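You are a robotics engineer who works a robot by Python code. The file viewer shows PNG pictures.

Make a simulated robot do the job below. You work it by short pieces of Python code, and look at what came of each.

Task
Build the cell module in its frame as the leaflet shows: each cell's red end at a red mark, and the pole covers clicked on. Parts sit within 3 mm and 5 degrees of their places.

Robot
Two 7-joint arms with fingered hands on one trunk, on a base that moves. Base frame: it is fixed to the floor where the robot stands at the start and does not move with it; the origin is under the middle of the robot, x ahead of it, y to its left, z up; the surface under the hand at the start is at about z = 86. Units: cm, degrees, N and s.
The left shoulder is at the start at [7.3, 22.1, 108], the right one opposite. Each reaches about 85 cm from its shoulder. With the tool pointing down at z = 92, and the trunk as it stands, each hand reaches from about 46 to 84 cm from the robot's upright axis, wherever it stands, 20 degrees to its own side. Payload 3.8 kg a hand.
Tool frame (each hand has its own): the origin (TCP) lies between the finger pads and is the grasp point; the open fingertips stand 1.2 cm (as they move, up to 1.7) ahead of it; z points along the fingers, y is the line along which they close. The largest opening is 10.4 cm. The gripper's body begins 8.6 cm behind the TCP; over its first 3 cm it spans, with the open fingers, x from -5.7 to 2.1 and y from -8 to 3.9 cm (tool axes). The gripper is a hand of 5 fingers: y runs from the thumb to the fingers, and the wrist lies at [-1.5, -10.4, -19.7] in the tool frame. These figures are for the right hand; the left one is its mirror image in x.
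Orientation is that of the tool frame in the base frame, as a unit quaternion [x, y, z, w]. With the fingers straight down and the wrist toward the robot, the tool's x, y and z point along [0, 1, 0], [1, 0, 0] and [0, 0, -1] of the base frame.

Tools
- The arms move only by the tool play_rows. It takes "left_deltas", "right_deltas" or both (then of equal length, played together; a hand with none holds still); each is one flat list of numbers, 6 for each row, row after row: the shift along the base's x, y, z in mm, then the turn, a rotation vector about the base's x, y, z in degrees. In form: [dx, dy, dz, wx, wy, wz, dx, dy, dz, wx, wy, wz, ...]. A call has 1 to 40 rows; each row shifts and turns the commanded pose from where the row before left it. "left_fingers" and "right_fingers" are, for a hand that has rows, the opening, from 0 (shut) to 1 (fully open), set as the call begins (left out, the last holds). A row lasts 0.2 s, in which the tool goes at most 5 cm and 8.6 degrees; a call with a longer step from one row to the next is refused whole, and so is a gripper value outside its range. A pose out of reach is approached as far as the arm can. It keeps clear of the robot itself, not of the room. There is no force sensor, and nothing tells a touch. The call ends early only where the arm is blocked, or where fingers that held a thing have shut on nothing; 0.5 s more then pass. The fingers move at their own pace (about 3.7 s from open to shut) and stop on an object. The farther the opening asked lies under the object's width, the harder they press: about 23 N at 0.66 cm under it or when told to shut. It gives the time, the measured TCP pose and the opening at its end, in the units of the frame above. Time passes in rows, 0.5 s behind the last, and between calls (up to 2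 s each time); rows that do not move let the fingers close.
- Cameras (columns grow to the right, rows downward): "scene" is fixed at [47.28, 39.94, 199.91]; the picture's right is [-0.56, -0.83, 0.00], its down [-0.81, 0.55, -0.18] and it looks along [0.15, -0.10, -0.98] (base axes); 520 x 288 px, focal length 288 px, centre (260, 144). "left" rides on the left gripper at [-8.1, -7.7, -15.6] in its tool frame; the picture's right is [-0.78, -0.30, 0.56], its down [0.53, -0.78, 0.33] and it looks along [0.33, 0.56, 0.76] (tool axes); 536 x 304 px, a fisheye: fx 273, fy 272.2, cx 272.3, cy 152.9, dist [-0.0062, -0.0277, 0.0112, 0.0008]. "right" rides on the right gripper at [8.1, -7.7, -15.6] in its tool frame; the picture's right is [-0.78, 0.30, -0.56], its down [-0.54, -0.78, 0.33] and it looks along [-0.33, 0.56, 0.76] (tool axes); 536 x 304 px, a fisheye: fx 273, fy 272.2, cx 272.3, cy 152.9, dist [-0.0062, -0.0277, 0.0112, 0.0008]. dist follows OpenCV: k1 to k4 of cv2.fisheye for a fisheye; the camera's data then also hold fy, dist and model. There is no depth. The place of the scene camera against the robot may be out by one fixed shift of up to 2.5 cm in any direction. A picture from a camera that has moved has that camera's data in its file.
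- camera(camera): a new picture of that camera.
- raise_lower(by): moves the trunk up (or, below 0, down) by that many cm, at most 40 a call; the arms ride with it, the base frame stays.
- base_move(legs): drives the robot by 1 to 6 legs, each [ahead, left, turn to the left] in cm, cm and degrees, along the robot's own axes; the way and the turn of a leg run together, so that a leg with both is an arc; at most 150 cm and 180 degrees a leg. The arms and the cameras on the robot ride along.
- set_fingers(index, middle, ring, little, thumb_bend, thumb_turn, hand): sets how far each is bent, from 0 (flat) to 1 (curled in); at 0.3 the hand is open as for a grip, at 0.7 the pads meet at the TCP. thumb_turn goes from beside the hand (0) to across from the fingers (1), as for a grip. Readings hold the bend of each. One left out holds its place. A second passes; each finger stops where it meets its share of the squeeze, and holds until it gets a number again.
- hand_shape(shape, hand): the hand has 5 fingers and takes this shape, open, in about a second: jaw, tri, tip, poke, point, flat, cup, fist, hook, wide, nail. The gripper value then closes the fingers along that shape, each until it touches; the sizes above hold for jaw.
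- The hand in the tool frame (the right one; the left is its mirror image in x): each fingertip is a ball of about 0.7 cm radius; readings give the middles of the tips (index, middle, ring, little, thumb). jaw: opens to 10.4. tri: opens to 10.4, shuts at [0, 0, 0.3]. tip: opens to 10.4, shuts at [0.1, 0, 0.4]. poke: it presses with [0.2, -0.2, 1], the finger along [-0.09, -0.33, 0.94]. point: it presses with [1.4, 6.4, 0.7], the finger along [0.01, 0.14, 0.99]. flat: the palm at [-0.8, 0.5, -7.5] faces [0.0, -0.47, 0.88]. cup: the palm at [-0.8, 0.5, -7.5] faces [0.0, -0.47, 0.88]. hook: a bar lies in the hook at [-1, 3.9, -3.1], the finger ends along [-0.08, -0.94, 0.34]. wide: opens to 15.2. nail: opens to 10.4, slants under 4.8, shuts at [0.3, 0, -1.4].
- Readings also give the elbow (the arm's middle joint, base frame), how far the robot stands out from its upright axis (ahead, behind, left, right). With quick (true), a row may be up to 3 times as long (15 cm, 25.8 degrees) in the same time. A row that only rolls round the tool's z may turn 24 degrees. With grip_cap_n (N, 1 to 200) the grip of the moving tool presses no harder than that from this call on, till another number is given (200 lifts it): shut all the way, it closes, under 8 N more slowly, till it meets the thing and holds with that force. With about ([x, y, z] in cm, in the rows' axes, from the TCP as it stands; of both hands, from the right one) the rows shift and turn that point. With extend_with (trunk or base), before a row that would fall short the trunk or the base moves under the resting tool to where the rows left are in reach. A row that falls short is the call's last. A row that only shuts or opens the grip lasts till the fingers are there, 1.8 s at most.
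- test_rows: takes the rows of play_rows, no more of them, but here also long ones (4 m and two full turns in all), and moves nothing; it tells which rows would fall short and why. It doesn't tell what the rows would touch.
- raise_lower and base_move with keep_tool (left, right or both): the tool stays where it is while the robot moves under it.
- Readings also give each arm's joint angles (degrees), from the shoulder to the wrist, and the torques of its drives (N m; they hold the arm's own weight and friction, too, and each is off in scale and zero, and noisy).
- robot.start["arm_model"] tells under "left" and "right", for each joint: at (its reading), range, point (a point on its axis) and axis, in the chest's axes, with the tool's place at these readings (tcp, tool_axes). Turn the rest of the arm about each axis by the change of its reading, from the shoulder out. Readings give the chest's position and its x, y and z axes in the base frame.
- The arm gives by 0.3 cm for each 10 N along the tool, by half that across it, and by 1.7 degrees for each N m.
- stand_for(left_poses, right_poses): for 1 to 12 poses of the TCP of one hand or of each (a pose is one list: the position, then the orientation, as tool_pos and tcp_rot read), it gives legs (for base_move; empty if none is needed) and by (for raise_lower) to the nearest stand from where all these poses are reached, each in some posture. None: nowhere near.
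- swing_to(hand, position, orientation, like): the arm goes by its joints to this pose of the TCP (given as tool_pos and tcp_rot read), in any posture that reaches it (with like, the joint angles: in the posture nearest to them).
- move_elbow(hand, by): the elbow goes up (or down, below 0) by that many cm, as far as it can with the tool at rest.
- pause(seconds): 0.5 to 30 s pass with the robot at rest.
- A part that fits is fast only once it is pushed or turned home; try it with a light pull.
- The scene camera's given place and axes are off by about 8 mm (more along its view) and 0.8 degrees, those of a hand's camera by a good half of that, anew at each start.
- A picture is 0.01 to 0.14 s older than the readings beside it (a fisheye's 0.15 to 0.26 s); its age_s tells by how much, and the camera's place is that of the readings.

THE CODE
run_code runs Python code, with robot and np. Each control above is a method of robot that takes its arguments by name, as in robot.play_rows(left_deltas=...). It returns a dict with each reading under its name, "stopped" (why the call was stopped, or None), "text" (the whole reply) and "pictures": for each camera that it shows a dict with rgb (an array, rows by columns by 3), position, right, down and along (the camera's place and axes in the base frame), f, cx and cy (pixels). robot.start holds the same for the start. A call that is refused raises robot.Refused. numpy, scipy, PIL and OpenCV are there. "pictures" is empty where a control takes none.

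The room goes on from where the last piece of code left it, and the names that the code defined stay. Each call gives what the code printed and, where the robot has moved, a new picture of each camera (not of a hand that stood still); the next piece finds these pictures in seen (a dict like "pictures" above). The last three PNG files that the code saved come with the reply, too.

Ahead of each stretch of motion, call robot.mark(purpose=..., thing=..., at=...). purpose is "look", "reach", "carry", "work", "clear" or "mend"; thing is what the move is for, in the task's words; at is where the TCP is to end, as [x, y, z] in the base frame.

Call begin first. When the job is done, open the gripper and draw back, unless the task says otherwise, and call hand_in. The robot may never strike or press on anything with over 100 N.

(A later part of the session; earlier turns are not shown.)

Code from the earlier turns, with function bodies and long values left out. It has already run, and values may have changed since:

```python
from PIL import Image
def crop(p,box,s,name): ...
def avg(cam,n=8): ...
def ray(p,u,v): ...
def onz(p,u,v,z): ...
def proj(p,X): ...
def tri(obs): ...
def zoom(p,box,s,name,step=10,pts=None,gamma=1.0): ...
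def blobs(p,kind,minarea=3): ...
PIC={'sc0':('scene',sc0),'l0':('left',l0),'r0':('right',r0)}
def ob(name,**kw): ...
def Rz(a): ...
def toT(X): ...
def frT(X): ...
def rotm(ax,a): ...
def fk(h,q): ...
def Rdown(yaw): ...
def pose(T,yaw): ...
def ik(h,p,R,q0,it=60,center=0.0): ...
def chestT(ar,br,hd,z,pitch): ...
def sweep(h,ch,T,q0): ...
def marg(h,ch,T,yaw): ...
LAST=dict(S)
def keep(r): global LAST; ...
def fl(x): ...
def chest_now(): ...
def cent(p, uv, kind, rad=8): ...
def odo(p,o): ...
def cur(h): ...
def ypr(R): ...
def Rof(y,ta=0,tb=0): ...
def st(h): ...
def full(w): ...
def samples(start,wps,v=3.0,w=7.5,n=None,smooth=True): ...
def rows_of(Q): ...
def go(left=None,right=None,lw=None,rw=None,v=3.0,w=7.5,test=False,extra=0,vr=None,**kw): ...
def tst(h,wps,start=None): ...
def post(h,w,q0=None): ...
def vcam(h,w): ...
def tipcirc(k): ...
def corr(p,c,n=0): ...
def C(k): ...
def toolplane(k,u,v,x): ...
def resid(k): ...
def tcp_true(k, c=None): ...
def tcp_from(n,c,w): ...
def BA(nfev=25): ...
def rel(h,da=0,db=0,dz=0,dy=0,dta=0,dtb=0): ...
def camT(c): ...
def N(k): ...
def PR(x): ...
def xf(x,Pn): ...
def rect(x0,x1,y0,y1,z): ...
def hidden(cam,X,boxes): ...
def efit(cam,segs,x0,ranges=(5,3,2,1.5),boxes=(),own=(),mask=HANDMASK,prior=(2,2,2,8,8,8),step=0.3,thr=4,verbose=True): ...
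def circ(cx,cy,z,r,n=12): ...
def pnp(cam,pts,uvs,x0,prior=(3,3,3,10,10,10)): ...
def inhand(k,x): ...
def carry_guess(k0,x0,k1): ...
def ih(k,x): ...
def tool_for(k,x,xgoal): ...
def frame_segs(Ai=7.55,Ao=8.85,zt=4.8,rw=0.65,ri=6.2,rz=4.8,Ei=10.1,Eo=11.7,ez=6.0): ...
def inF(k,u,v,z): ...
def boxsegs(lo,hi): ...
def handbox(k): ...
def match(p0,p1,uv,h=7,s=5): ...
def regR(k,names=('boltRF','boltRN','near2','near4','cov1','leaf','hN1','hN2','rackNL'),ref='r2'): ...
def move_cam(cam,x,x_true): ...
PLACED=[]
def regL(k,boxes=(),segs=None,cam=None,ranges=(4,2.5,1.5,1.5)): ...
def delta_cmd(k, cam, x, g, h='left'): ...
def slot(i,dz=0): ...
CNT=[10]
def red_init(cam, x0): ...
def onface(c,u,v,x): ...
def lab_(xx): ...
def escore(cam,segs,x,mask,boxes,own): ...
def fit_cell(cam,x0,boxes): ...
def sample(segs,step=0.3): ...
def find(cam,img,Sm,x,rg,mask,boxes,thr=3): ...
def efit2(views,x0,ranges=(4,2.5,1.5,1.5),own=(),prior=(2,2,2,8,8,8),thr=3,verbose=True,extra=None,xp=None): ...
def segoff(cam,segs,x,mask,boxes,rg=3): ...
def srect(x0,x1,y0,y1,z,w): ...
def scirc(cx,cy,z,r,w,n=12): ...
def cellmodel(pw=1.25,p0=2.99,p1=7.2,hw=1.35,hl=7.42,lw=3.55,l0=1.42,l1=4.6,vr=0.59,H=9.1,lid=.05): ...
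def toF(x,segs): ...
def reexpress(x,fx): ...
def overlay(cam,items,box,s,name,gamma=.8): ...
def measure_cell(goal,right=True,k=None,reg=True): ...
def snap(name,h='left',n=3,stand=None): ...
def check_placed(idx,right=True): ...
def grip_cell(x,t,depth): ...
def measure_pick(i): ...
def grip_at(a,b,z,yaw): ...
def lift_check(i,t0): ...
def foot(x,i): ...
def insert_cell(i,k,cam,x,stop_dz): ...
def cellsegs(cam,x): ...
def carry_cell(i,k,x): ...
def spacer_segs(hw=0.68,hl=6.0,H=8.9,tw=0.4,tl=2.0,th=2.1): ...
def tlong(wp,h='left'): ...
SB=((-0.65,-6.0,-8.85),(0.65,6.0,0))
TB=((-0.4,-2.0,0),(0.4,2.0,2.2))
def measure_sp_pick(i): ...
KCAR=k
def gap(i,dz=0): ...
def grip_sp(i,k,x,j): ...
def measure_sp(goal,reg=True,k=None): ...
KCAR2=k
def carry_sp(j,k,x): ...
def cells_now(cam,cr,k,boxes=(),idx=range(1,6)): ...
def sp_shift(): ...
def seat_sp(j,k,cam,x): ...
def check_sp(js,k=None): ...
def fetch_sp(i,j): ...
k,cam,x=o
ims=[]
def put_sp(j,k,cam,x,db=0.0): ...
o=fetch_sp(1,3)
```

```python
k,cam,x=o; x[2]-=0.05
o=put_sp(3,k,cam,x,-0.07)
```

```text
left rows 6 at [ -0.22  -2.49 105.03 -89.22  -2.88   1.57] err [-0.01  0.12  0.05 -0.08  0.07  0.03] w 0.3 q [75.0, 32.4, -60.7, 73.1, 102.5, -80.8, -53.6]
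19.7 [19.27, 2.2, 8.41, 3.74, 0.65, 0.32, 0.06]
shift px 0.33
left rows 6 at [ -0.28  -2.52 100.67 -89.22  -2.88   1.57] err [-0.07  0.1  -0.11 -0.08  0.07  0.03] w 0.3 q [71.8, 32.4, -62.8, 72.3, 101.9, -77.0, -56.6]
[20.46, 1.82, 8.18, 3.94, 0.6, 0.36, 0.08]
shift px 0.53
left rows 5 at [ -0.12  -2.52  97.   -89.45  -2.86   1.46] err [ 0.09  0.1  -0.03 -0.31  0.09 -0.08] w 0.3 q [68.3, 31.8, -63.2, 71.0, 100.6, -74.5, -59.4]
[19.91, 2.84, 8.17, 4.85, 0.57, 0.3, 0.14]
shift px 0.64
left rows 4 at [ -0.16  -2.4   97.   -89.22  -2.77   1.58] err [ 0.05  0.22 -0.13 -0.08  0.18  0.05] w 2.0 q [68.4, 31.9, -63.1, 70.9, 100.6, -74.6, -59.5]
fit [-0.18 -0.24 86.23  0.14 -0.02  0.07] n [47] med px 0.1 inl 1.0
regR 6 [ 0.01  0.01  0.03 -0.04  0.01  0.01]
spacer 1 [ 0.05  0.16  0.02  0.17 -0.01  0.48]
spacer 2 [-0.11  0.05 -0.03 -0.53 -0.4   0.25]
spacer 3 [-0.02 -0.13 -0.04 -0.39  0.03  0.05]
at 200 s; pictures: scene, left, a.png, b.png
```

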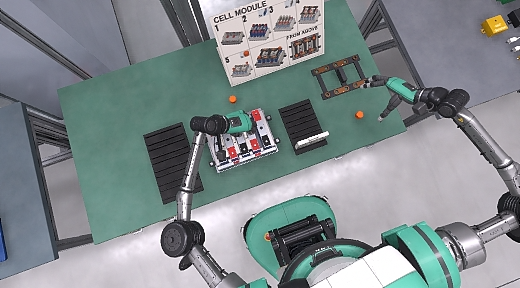

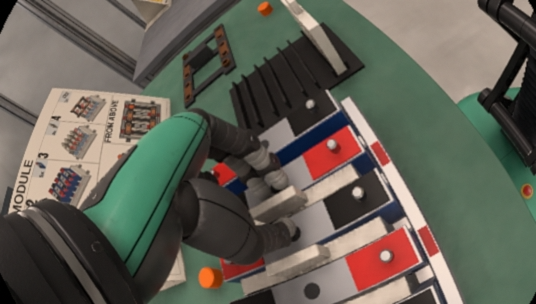

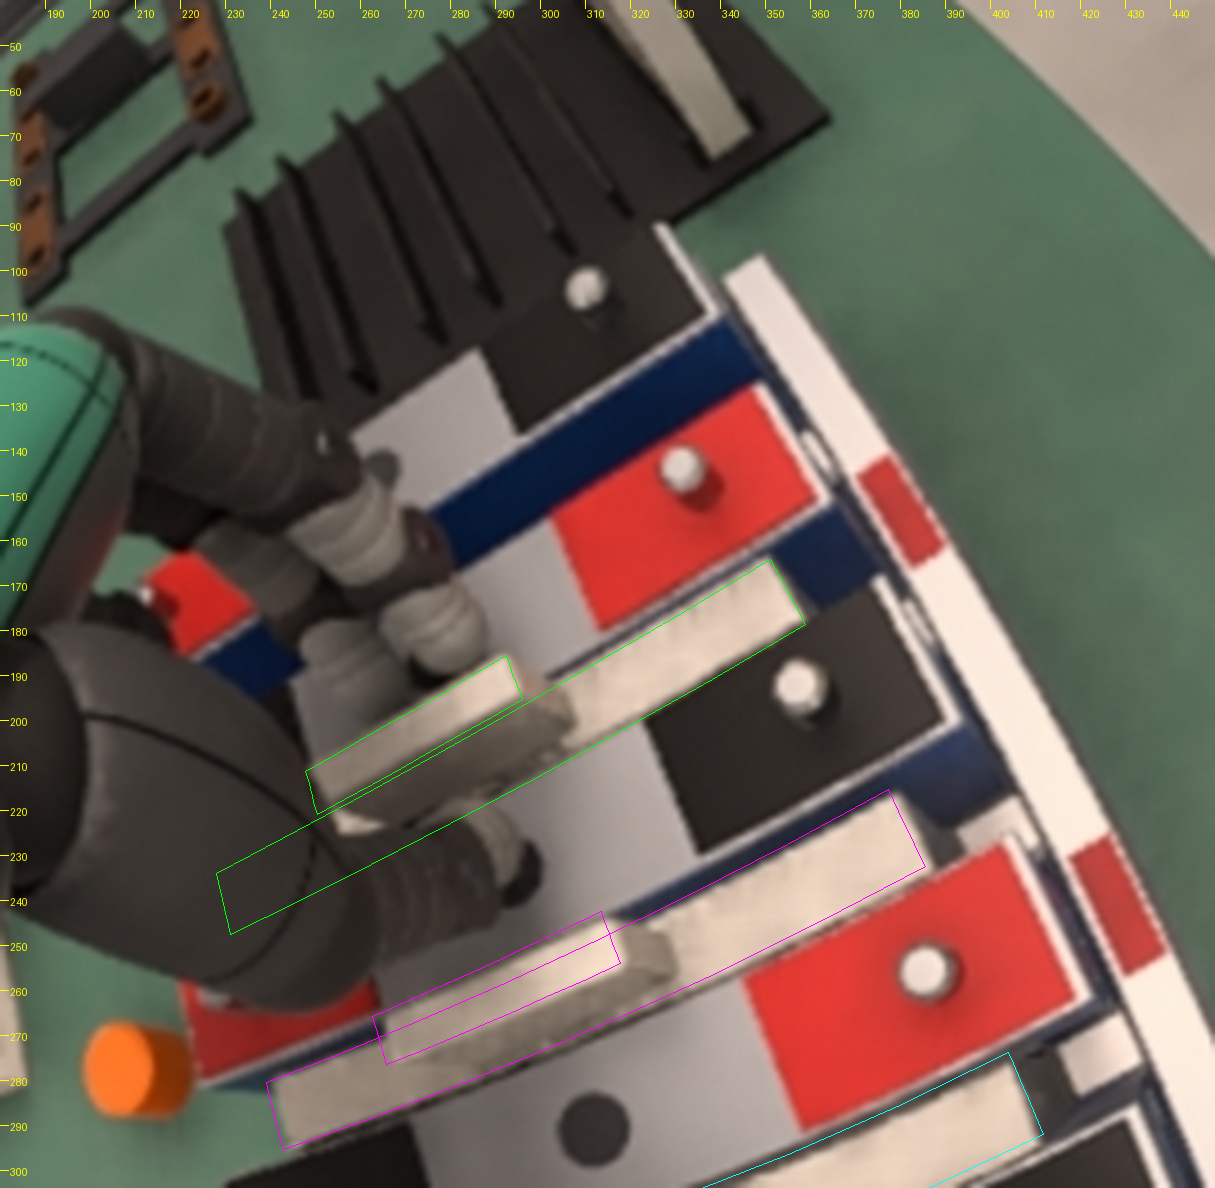

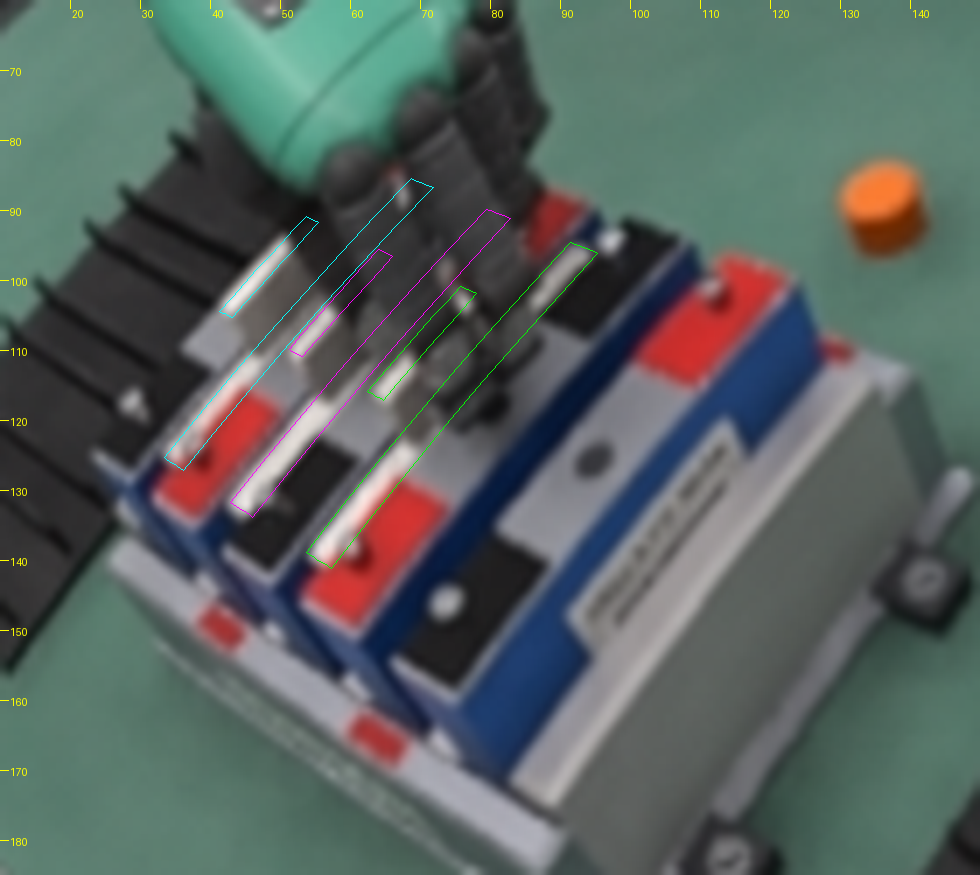

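```python
o=fetch_sp(0,4)
```

```text
every row is in reach
left rows 18 at [-10.4  -25.74  99.19  -0.09   0.    -1.88] err [-0.03  0.07 -0.01 -0.09  0.    0.12] w 2.0 q [70.5, 0.1, -80.4, 93.9, 28.5, -97.7, 82.9]
fit [-10.62 -25.8   95.33   0.34  -0.06  -0.01] n [99] med px 0.22 inl 0.88
tcp [-10.44 -25.61  98.98  -0.11  -0.02  -1.91] read [-10.4  -25.74  99.19  -0.09   0.    -1.88] spacer - tcp [-0.18 -0.18 -3.65] [[-0.94, 1.83, 0.37], [0.81, 1.68, 0.38], [2.5, -0.69, -5.47], [3.54, -0.78, -6.11], [0.03, -1.87, 0.31]]
left rows 3 at [-10.5  -25.87  97.13   0.4    0.17  -1.86] err [ 0.02  0.12 -0.14 -0.05  0.17  0.14] w 2.0 q [69.7, -0.1, -82.6, 92.8, 27.7, -96.0, 84.7]
left rows 4 at [-10.48 -25.85  97.12   0.4    0.17  -1.86] err [ 0.04  0.13 -0.15 -0.05  0.17  0.14] w 0.28 q [69.7, -0.1, -82.6, 92.9, 27.7, -96.0, 84.8]
[[-0.9, 0.73, 0.41], [0.86, 0.63, 0.48], [2.55, -0.54, -6.43], [3.52, -0.71, -6.86], [-0.02, -1.15, 0.33]]
left rows 7 at [-10.43 -25.69 109.14   0.4    0.17  -1.86] err [ 0.09  0.3  -0.13 -0.05  0.17  0.14] w 0.29 q [83.6, -1.5, -75.5, 94.2, 41.2, -103.9, 82.8]
fit [-10.73 -25.56 107.26  -0.86   0.26   1.33] n [140] med px 0.19 inl 0.89
in hand [ 0.07 -0.37  1.8  -1.27  0.17  3.26] tips mid -0.19
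every row is in reach
left rows 18 at [ -0.28  -6.67 106.72 -88.65  -3.47  -0.04] err [ 0.04  0.25 -0.08 -0.04 -0.21 -0.12] w 0.24 q [76.0, 28.1, -59.9, 74.3, 99.2, -79.1, -48.4]
fit [ -0.21  -6.63 104.92 -91.    -0.14   0.06] n [133] med px 0.19 inl 0.81
in hand [ 0.12 -0.32  1.98 -2.35  0.01  3.28] tips mid -0.13
fit [-0.27 -0.22 86.46  0.15 -0.03 -0.01] n [44] med px 0.09 inl 1.0
left only: off [ 0.05  0.03  9.59 -1.15 -0.11  0.07] bottom [0.04 0.01 9.59]
regR 6 [ 0.01  0.    0.04 -0.06  0.01  0.02]
fit [ -0.25  -6.72 104.61 -91.09  -0.09   0.02] n [132, 155] med px 0.3 inl 0.8
both: off [ 0.05  0.04  9.63 -1.21 -0.09  0.02] bottom [0.05 0.03 9.63]
cell 4 [ 0.04 -0.05 -0.01] [95, 19]
cell 5 [ 0.05 -0.07  0.16] [18, 83]
at 213 s; pictures: scene, left, b.png, a.png
```

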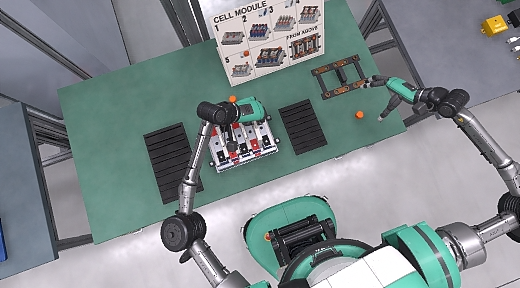

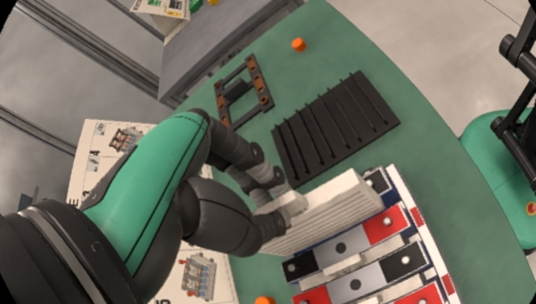

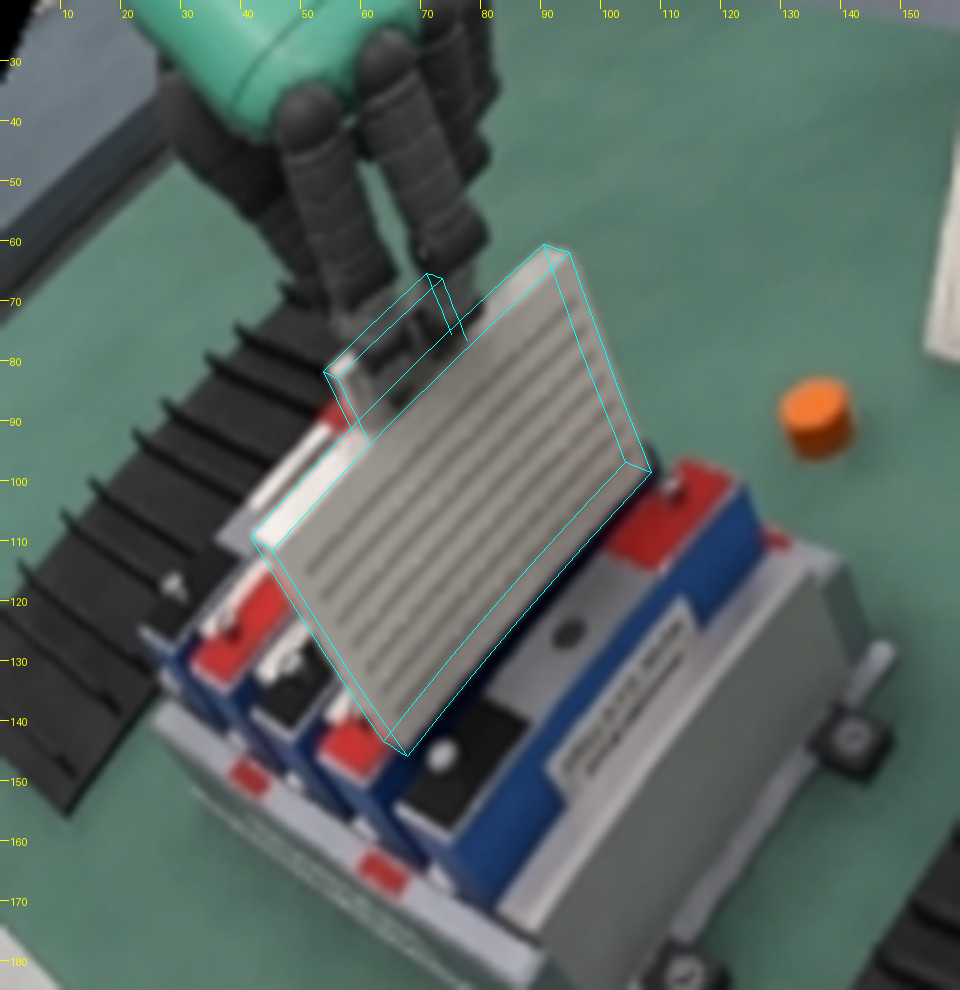

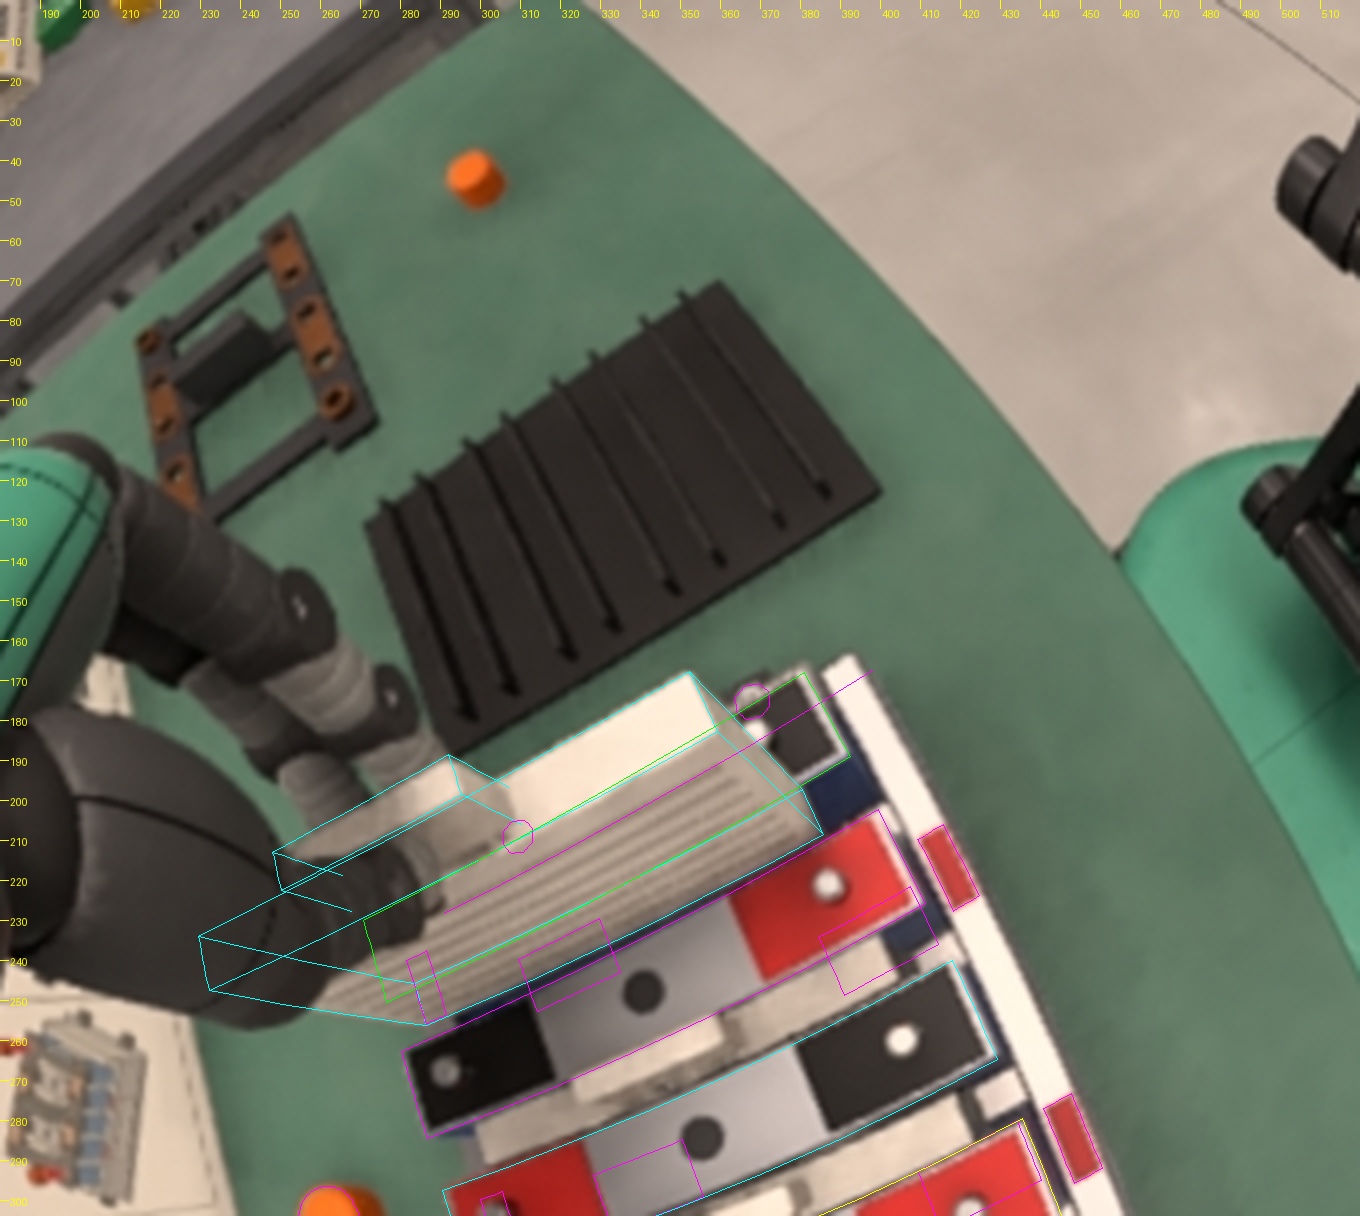

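```python
k,cam,x=o; o=put_sp(4,k,cam,x,-0.06)
```

```text
left rows 5 at [ -0.2   -6.95 105.34 -87.49  -3.35  -0.05] err [ 0.18  0.08  0.08 -0.23 -0.19 -0.05] w 0.24 q [74.4, 28.3, -60.2, 75.0, 98.1, -77.3, -47.9]
20.32 [19.59, 1.41, 8.43, 3.96, 0.58, 0.59, 0.09]
shift px 0.26
left rows 6 at [ -0.34  -6.92 101.37 -87.73  -3.47  -0.06] err [ 0.04  0.11  0.31 -0.47 -0.3  -0.06] w 0.31 q [70.4, 28.2, -60.8, 74.3, 96.5, -74.4, -50.8]
[17.44, 2.67, 6.92, 3.0, -0.08, 0.76, 0.03]
shift px 1.87
left rows 5 at [ -0.09  -7.04  97.19 -87.37  -3.21  -0.27] err [ 0.29 -0.01 -0.12 -0.12 -0.04 -0.26] w 0.31 q [67.9, 28.2, -63.2, 73.1, 96.0, -70.5, -53.2]
[19.26, 0.79, 8.18, 5.73, 1.26, -0.31, 0.18]
shift px 1.67
left rows 4 at [ -0.24  -6.87  97.47 -87.49  -3.11  -0.13] err [ 0.14  0.16  0.06 -0.23  0.06 -0.13] w 1.99 q [68.0, 28.4, -63.1, 73.6, 96.1, -70.6, -53.0]
fit [-0.2  -0.21 86.26  0.1  -0.03  0.01] n [34] med px 0.01 inl 0.94
regR 6 [ 0.01  0.01  0.02 -0.04  0.02  0.01]
spacer 1 [-0.02  0.05  0.08 -0.14 -0.01  0.54]
spacer 2 [-0.11  0.06 -0.05 -0.3   0.01  0.77]
spacer 3 [-0.   -0.13 -0.04 -0.16  0.03 -0.01]
spacer 4 [-0.04 -0.02 -0.03 -0.43 -0.16  0.19]
at 219 s; pictures: scene, left, a.png, b.png
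```

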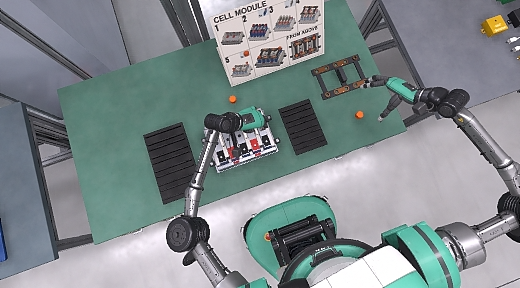

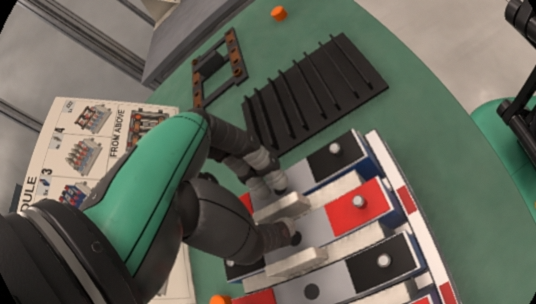

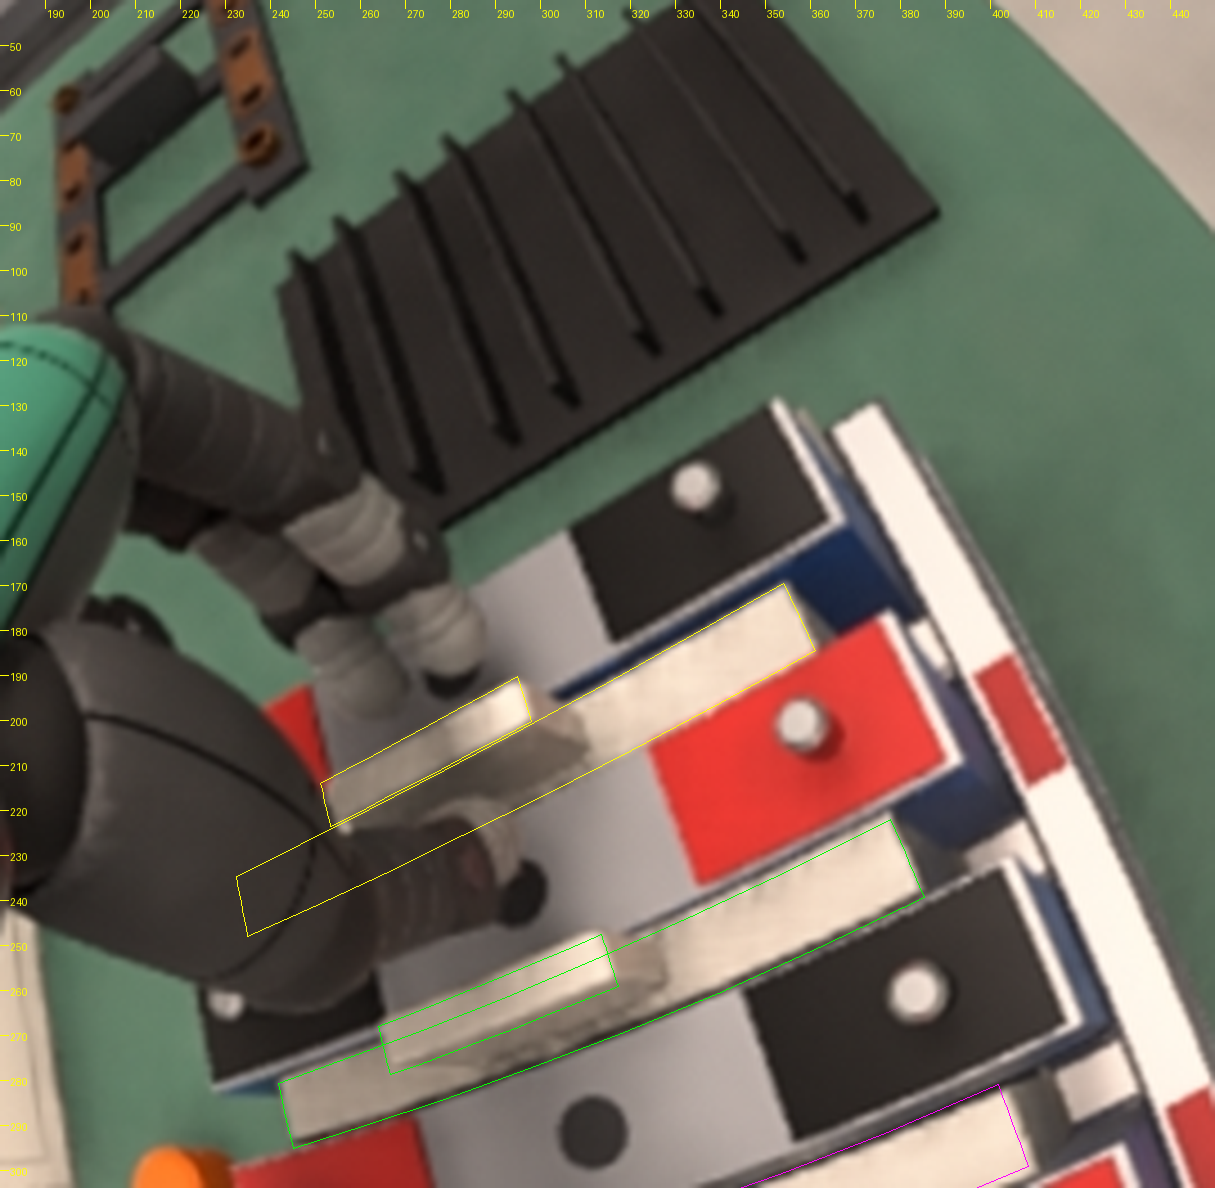

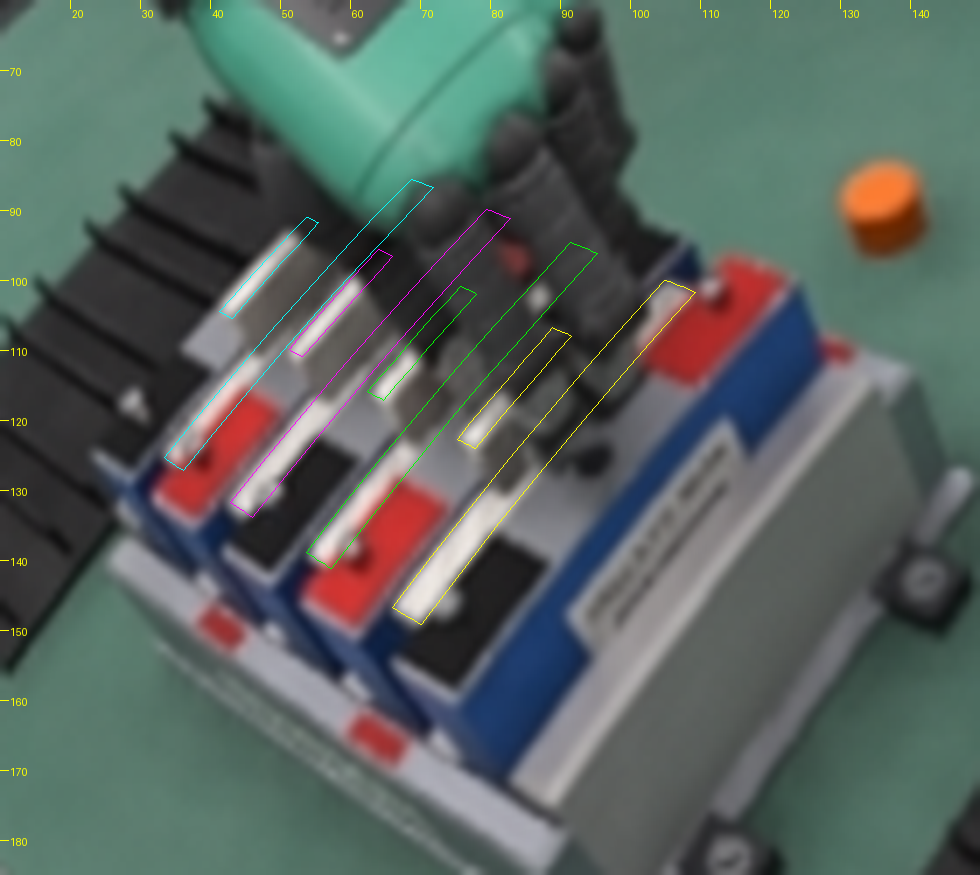

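```python
PLACED.append((gap(4),)+TB); PLACED.append((gap(4),)+SB)
import inspect
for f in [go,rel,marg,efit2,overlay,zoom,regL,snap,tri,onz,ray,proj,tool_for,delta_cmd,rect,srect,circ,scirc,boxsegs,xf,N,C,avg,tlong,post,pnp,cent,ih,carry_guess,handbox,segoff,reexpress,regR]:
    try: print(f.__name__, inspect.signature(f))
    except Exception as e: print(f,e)
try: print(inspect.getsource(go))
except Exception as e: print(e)
print(KCAR,KCAR2, list(PIC.keys()))
from PIL import Image
Image.fromarray(np.vstack([np.asarray(PIC[KCAR]['rgb']).astype(np.uint8),np.asarray(PIC[KCAR2]['rgb']).astype(np.uint8)])).resize((1072,1216),Image.LANCZOS).save('a.png')
```

```text
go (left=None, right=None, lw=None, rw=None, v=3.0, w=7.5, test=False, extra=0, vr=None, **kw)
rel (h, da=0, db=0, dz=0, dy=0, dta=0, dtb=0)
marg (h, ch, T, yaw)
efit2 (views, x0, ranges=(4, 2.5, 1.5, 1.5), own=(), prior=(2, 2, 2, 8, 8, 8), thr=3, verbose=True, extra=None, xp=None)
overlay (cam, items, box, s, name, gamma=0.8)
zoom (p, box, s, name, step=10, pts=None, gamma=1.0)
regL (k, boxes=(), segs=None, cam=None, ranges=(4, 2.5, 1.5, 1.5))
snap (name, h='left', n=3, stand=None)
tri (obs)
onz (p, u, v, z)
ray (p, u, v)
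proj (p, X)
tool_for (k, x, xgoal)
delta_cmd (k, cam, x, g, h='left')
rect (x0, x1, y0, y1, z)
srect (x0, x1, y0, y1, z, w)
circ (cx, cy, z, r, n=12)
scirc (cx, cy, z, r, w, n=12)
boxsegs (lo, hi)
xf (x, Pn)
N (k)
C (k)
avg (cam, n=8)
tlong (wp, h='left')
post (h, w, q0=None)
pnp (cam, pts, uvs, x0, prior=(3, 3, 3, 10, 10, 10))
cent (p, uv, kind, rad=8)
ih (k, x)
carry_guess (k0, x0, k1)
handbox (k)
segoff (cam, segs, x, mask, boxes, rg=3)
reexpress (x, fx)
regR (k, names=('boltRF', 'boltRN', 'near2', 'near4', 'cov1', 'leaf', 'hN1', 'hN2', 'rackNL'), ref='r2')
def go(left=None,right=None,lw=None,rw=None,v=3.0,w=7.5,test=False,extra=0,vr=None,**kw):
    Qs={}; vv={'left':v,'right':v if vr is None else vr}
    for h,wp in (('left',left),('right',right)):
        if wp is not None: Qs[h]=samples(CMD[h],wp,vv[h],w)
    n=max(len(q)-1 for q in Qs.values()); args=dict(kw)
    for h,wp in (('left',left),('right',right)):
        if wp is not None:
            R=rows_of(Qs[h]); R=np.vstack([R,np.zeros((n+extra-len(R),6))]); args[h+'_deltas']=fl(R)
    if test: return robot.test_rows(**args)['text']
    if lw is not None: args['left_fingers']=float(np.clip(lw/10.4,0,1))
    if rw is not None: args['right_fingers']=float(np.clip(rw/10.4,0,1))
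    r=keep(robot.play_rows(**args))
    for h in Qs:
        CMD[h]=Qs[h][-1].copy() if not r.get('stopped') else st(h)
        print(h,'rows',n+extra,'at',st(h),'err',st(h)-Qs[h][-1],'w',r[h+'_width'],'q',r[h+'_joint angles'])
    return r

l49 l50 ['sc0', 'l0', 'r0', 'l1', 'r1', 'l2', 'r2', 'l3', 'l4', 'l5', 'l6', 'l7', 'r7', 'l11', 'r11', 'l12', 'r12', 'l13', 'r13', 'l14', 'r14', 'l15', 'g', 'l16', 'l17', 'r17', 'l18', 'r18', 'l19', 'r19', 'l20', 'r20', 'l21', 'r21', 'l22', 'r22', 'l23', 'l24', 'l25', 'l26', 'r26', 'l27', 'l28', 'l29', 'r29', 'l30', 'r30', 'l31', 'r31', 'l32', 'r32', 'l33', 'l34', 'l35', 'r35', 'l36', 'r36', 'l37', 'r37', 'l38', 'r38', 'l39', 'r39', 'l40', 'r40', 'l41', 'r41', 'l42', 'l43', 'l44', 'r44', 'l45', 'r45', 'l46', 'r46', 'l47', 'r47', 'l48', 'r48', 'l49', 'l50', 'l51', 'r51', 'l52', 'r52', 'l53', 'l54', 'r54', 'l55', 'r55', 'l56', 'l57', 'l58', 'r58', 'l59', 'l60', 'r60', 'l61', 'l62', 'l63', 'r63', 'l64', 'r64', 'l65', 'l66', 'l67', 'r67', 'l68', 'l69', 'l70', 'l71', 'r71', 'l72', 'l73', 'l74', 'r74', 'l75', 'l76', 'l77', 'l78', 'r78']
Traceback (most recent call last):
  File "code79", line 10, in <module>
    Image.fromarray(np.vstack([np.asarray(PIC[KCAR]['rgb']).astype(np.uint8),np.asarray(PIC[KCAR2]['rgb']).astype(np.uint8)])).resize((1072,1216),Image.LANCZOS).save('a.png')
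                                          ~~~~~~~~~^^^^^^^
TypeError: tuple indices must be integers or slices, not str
at 219 s; pictures: none, as the robot has not moved
```

```python
Image.fromarray(np.vstack([np.asarray(N(KCAR)['rgb']).astype(np.uint8),np.asarray(N(KCAR2)['rgb']).astype(np.uint8)])).resize((1072,1216),Image.LANCZOS).save('a.png')
```

```text
at 219 s; pictures: a.png
```

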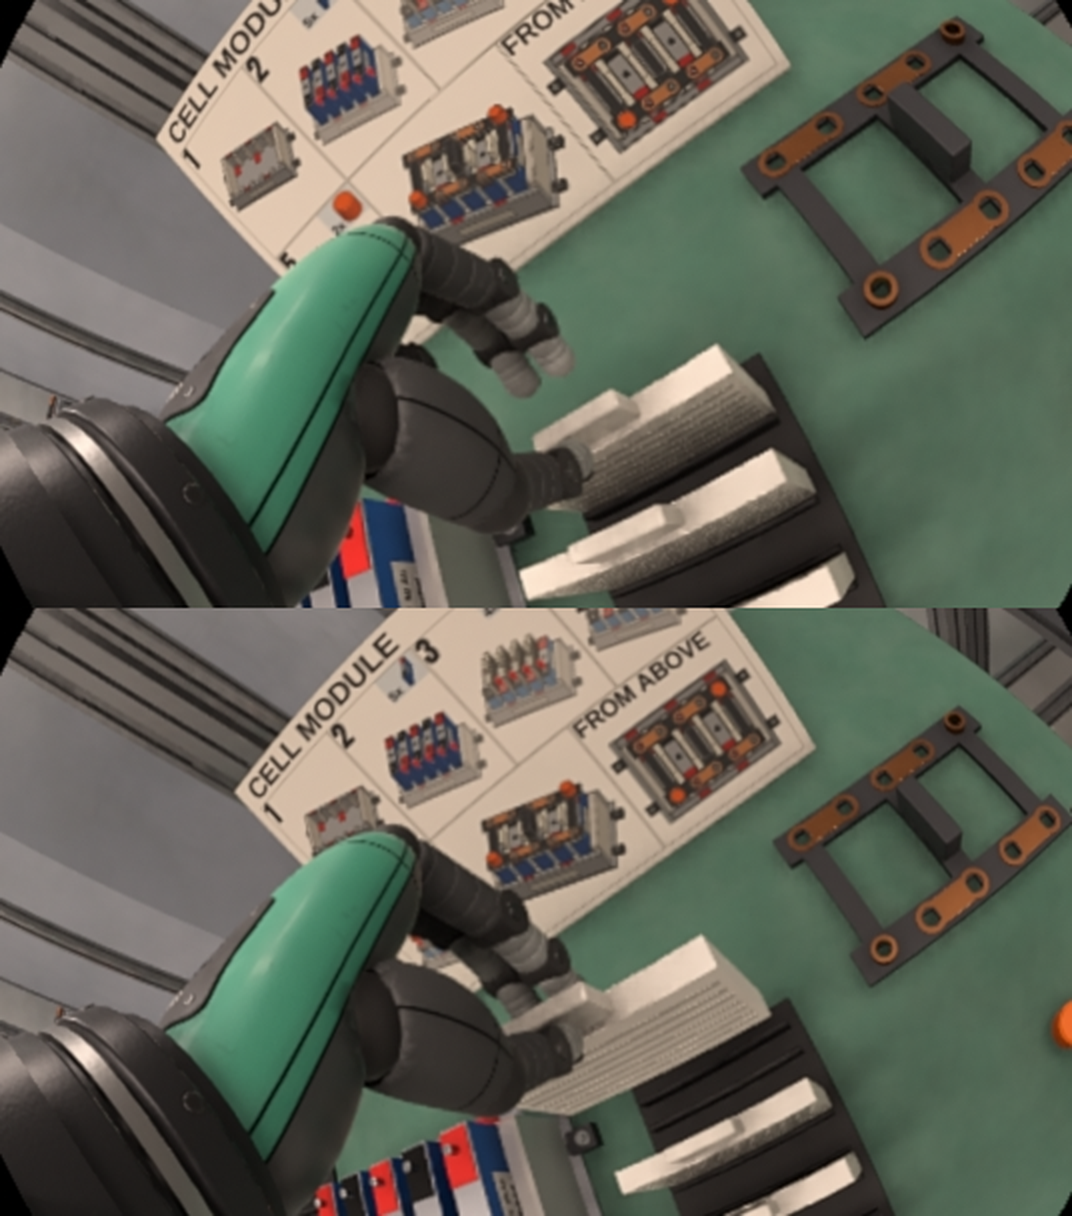

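```python
for k in PIC:
    if k[0] in 'lr' :
        try:
            n=N(k); P=np.array([[11.2,-48.6,87.]]); uv=proj(n,P)[0]; d=np.linalg.norm(n['position']-P[0])
            if 0<uv[0]<536 and 0<uv[1]<304 and (k[0]=='l' or k in('r0','r1','r2','r78')): print(k,uv.round(),round(d,1),n['position'])
        except Exception as e: print(k,e)
zoom(N('l49'),(360,0,536,180),6.5,'a.png',gamma=.7)
zoom(N('l50'),(375,40,536,200),7,'b.png',gamma=.7)
```

```text
r0 [296. 189.] 61.6 [-23.95 -28.26 133.38]
l1 [519.   1.] 94.1 [-25.91  15.83 144.66]
r1 [311. 250.] 82.0 [-12.02   0.73 148.25]
r2 [318. 180.] 51.3 [-16.48 -43.19 129.86]
l17 [221.  81.] 63.5 [ -8.15   4.6  115.66]
l18 [219.  74.] 63.0 [ -7.88   4.3  115.29]
l19 [216.  72.] 62.7 [ -7.59   4.65 114.31]
l20 [214.  67.] 62.1 [ -7.96   4.38 113.17]
l21 [208.  64.] 61.4 [ -8.27   4.5  110.98]
l22 [208.  65.] 61.3 [ -8.35   4.37 110.81]
l35 [213.  61.] 70.3 [ -8.05  12.97 114.98]
l36 [210.  63.] 70.4 [ -8.06  12.98 115.2 ]
l37 [215.  57.] 70.3 [ -8.77  12.86 114.7 ]
l38 [201.  65.] 70.6 [ -7.81  13.27 115.18]
l39 [203.  62.] 70.2 [ -7.54  12.85 115.33]
l40 [195.  51.] 69.0 [ -7.9   12.99 111.43]
l41 [196.  52.] 68.9 [ -8.01  12.78 111.67]
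l49 [465.  71.] 35.0 [ -4.43 -34.14 114.79]
l50 [465. 109.] 43.0 [ -4.53 -33.91 124.26]
l51 [231.  55.] 74.7 [ -8.98  14.27 122.02]
l52 [226.  50.] 73.8 [ -8.77  14.03 120.51]
l53 [217.  42.] 72.4 [ -9.21  14.31 116.33]
l54 [207.  33.] 70.8 [ -9.05  14.35 112.42]
l55 [208.  32.] 70.5 [ -8.59  14.1  112.51]
l56 [440.  47.] 37.5 [ -9.16 -34.03 114.91]
l57 [447.  88.] 45.2 [ -9.27 -33.8  124.47]
l58 [223.  68.] 71.2 [ -8.44  10.08 122.21]
l59 [220.  64.] 70.2 [ -8.87   9.81 120.47]
l60 [212.  58.] 69.2 [ -8.92  10.   117.78]
l61 [210.  55.] 68.4 [ -8.39   9.83 116.74]
l62 [199.  44.] 66.7 [ -8.16   9.82 112.65]
l63 [199.  44.] 66.7 [ -8.16   9.82 112.65]
l64 [199.  43.] 66.8 [ -8.09  10.04 112.66]
l65 [417.  28.] 40.5 [-14.22 -33.9  114.84]
l66 [428.  70.] 47.6 [-14.22 -34.15 124.52]
l67 [232.  80.] 67.9 [ -8.67   5.98 122.16]
l68 [225.  76.] 67.1 [ -8.05   6.16 120.71]
l69 [213.  67.] 65.0 [ -7.99   6.03 116.43]
l70 [202.  57.] 63.2 [ -8.03   5.94 112.59]
l71 [202.  57.] 63.4 [ -8.     6.1  112.68]
l72 [397.  12.] 43.5 [-18.91 -33.77 114.63]
l73 [412.  54.] 50.4 [-18.82 -33.9  124.7 ]
l74 [238.  91.] 64.7 [ -8.68   1.84 122.33]
l75 [236.  84.] 63.6 [ -8.6    1.59 120.63]
l76 [224.  76.] 61.7 [ -8.75   1.62 116.73]
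l77 [212.  63.] 59.8 [ -8.82   1.55 112.6 ]
l78 [212.  65.] 59.9 [ -8.87   1.51 112.86]
r78 [318. 180.] 51.3 [-16.33 -43.14 129.89]
at 219 s; pictures: a.png, b.png
```

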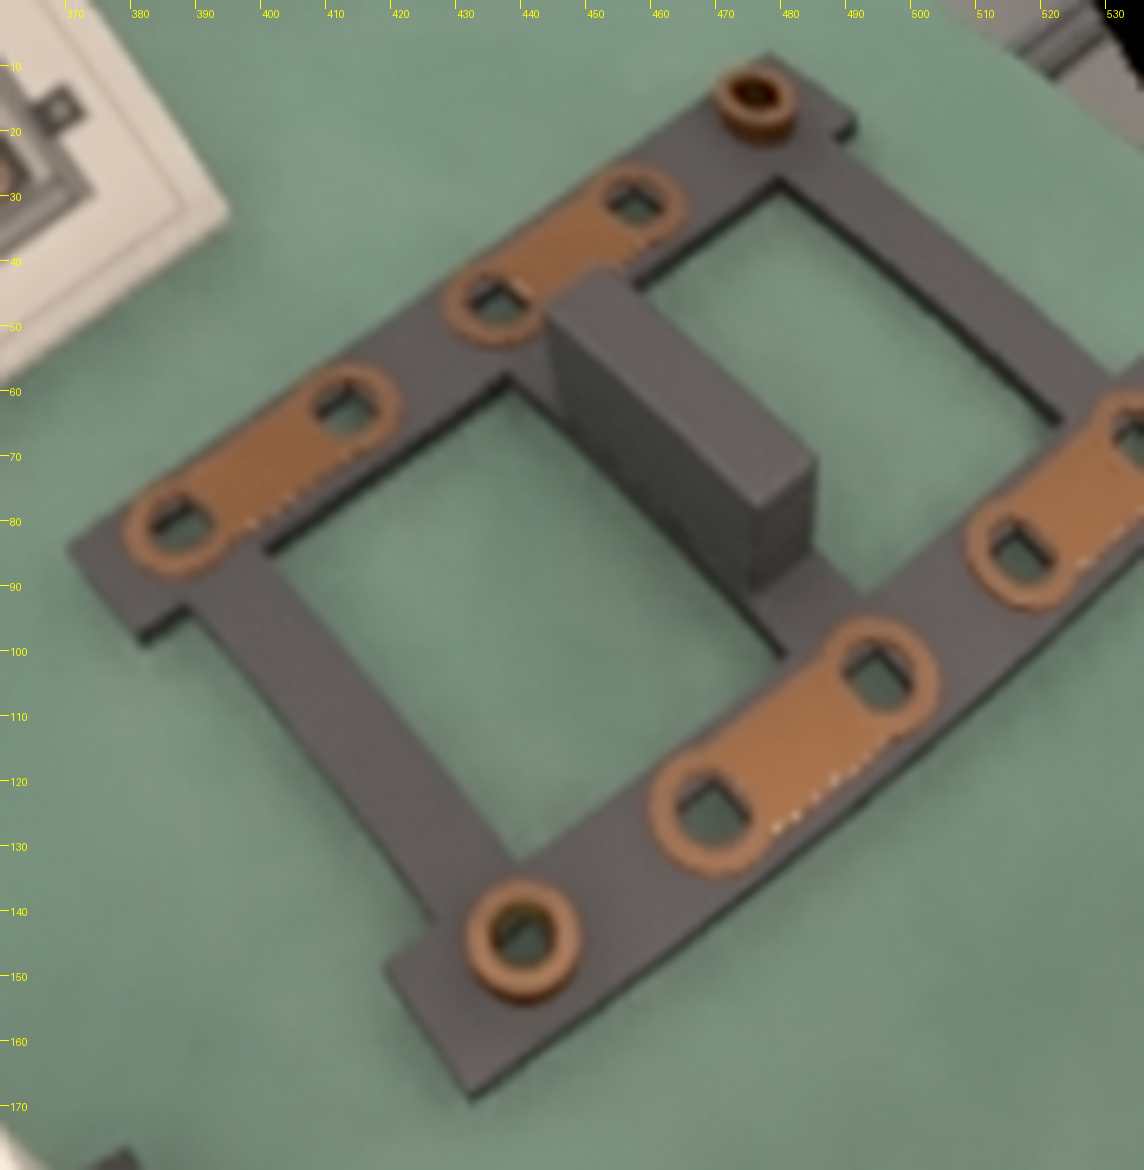

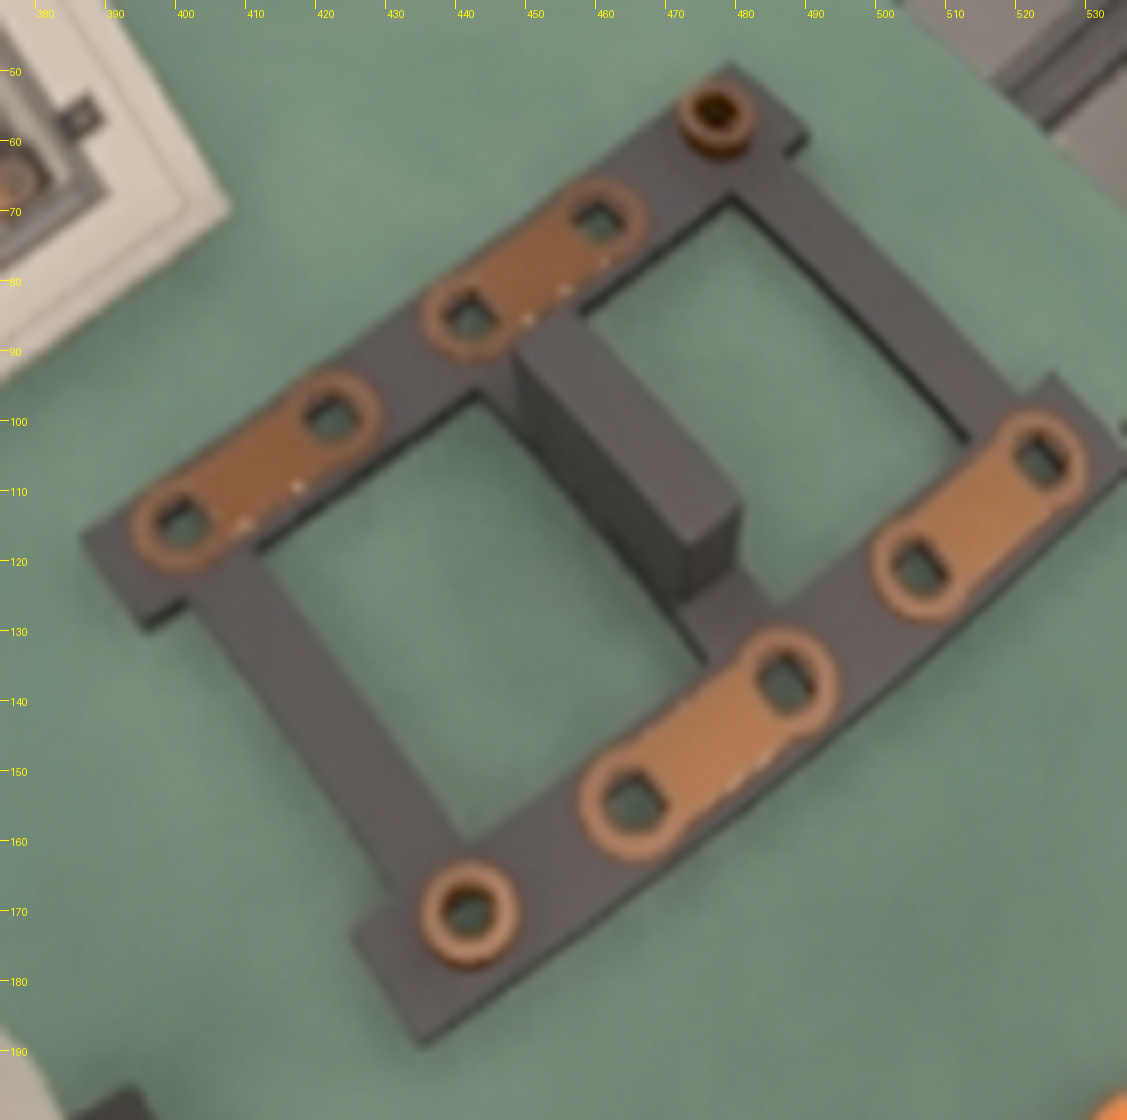

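```python
pts=[(5.6,8.6,0),(5.6,4.3,0),(5.6,0,0),(5.6,-4.3,0),(-5.6,4.3,0),(-5.6,0,0),(-5.6,-4.3,0),(-5.6,-8.6,0)]
uv50=[(400.7,114.4),(422.3,99.4),(442,84.8),(460.6,71),(465.7,154.4),(487.2,137.3),(506.5,121),(523.5,105.5)]
n=N('l50'); x50=pnp(n,np.array(pts),np.array(uv50),np.array([11.2,-48.6,86.3,0,0,0])); print(x50)
def inv(x,P): return (np.asarray(P)-x[:3])@PR(x)
def onplane(cam,x,uv,z):
    o=inv(x,cam['position']); d=ray(cam,*uv); d=np.asarray(d[1] if isinstance(d,tuple) else d)@PR(x); return o+d*(z-o[2])/d[2]
for nm,uv in dict(FLo=(386.3,116.6),FLi=(395.8,129),NLi=(425,173),NLo=(435,189),FRo=(479.5,48.7),FRi=(490.5,58.3),w1=(411,118),w2=(442,160.5),w3=(443,95),w4=(479.3,67),e1=(401.5,125)).items(): print(nm,onplane(n,x50,uv,0))
```

```text
[ 11.3  -48.44  86.89   0.35   0.13  -0.04]
FLo [ 6.79 10.69  0.  ]
FLi [ 4.03 10.65  0.  ]
NLi [-4.32 10.76  0.  ]
NLo [-7.05 10.77  0.  ]
FRo [  6.76 -10.52   0.  ]
FRi [  4.06 -10.54   0.  ]
w1 [4.08 7.68 0.  ]
w2 [-4.25  7.71  0.  ]
w3 [4.05 1.12 0.  ]
w4 [ 4.09 -7.53  0.  ]
e1 [4.03 9.56 0.  ]
at 219 s; pictures: none, as the robot has not moved
```

```python
GRN=np.array([0.2,1,0.3]); CU=np.array([-1,-0.1,0.6])
def carsegs(p,parts='prch'):
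    xo,xi,yl,y1,y2,yc,hl,ht,hh,rr,zr,rc,zc,tk=p; S=[]
    if 'p' in parts:
        for s in (1,-1):
            # silhouettes: top edge where the side face is hidden (far / right sides), bottom edge handled apart
            S+=[((s*xo,-yl,0),(s*xo,yl,0),(s,0,0),GRN)]
            for t in (1,-1):
                S+=[((s*xo,t*yl,0),(s*xi,t*yl,0),(0,t,0),GRN),((s*xi,t*yc,0),(s*xi,t*y1,0),(-s,0,0),GRN)]
            S+=[((-xi,s*y1,0),(xi,s*y1,0),(0,-s,0),GRN),((-xi,s*y2,0),(xi,s*y2,0),(0,s,0),GRN),((-xi,s*yc,0),(xi,s*yc,0),(0,s,0),GRN)]
    if 'r' in parts:
        for (cx,cy,sg) in [(5.6,8.6,1),(5.6,4.3,-1),(5.6,0,1),(5.6,-4.3,-1),(-5.6,4.3,1),(-5.6,0,-1),(-5.6,-4.3,1),(-5.6,-8.6,-1)]:
            S+=[s for s in scirc(cx,cy,zr,rr,CU,16) if s[2][1]*sg>-0.3]
    if 'c' in parts:
        for cx,cy in [(-5.6,8.6),(5.6,-8.6)]: S+=scirc(cx,cy,zc,rc,(-1,-.4,0),12)
    if 'h' in parts: S+=srect(-hl,hl,-ht,ht,hh,(0,0,0))
    return S
def sil(S,cam,x,tk):
    # plate edges: where the side face is seen, the edge against the background is the lower one
    o=inv(x,cam['position']); R=[]
    for s in S:
        if s[3] is GRN and (o-np.array(s[0]))@np.array(s[2])>0: R.append((np.array(s[0])-[0,0,tk],np.array(s[1])-[0,0,tk],s[2],s[3]))
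        else: R.append(s)
    return R
n49=N('l49'); x49=pnp(n49,np.array(pts[:7]),np.array([(387.7,80),(413,62.7),(436.5,46.3),(457.7,31.3),(469.7,124.3),(495,104.3),(517.2,84.8)]),x50); print(x49)
def tri2(obs):
    A=np.zeros((3,3));b=np.zeros(3)
    for cam,x,uv in obs:
        o=inv(x,cam['position']); d=ray(cam,*uv); d=np.asarray(d[1] if isinstance(d,tuple) else d)@PR(x); d/=np.linalg.norm(d); M=np.eye(3)-np.outer(d,d); A+=M;b+=M@o
    return np.linalg.solve(A,b)
for u49,u50 in [((444,47.7),(448.2,89.7)),((476.7,77.7),(473.5,117.3)),((485.7,70.3),(481,111.8))]:
    print(tri2([(n49,x49,u49),(n,x50,u50)]),[onplane(n49,x49,u49,z) for z in (2.4,2.8)])
print([onplane(n49,x49,u,0) for u in [(475.5,91.5),(484.5,84.7),(446.5,64)]])
zoom(N('r78'),(245,130,395,230),7.5,'a.png',gamma=.7)
zoom(N('l74'),(200,50,280,130),12,'b.png',gamma=.7)
```

```text
[ 11.29 -48.72  86.53   0.02   0.36   0.2 ]
[2.89 0.79 2.51] [array([2.95, 0.7 , 2.4 ]), array([2.66, 0.92, 2.8 ])]
[-2.79  0.66  2.39] [array([-2.79,  0.67,  2.4 ]), array([-2.99,  0.89,  2.8 ])]
[-3.12 -0.5   3.13] [array([-2.76, -0.95,  2.4 ]), array([-2.96, -0.71,  2.8 ])]
[array([-2.89,  0.87,  0.  ]), array([-2.92, -0.74,  0.  ]), array([ 2.46,  1.03, -0.  ])]
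at 219 s; pictures: a.png, b.png
```

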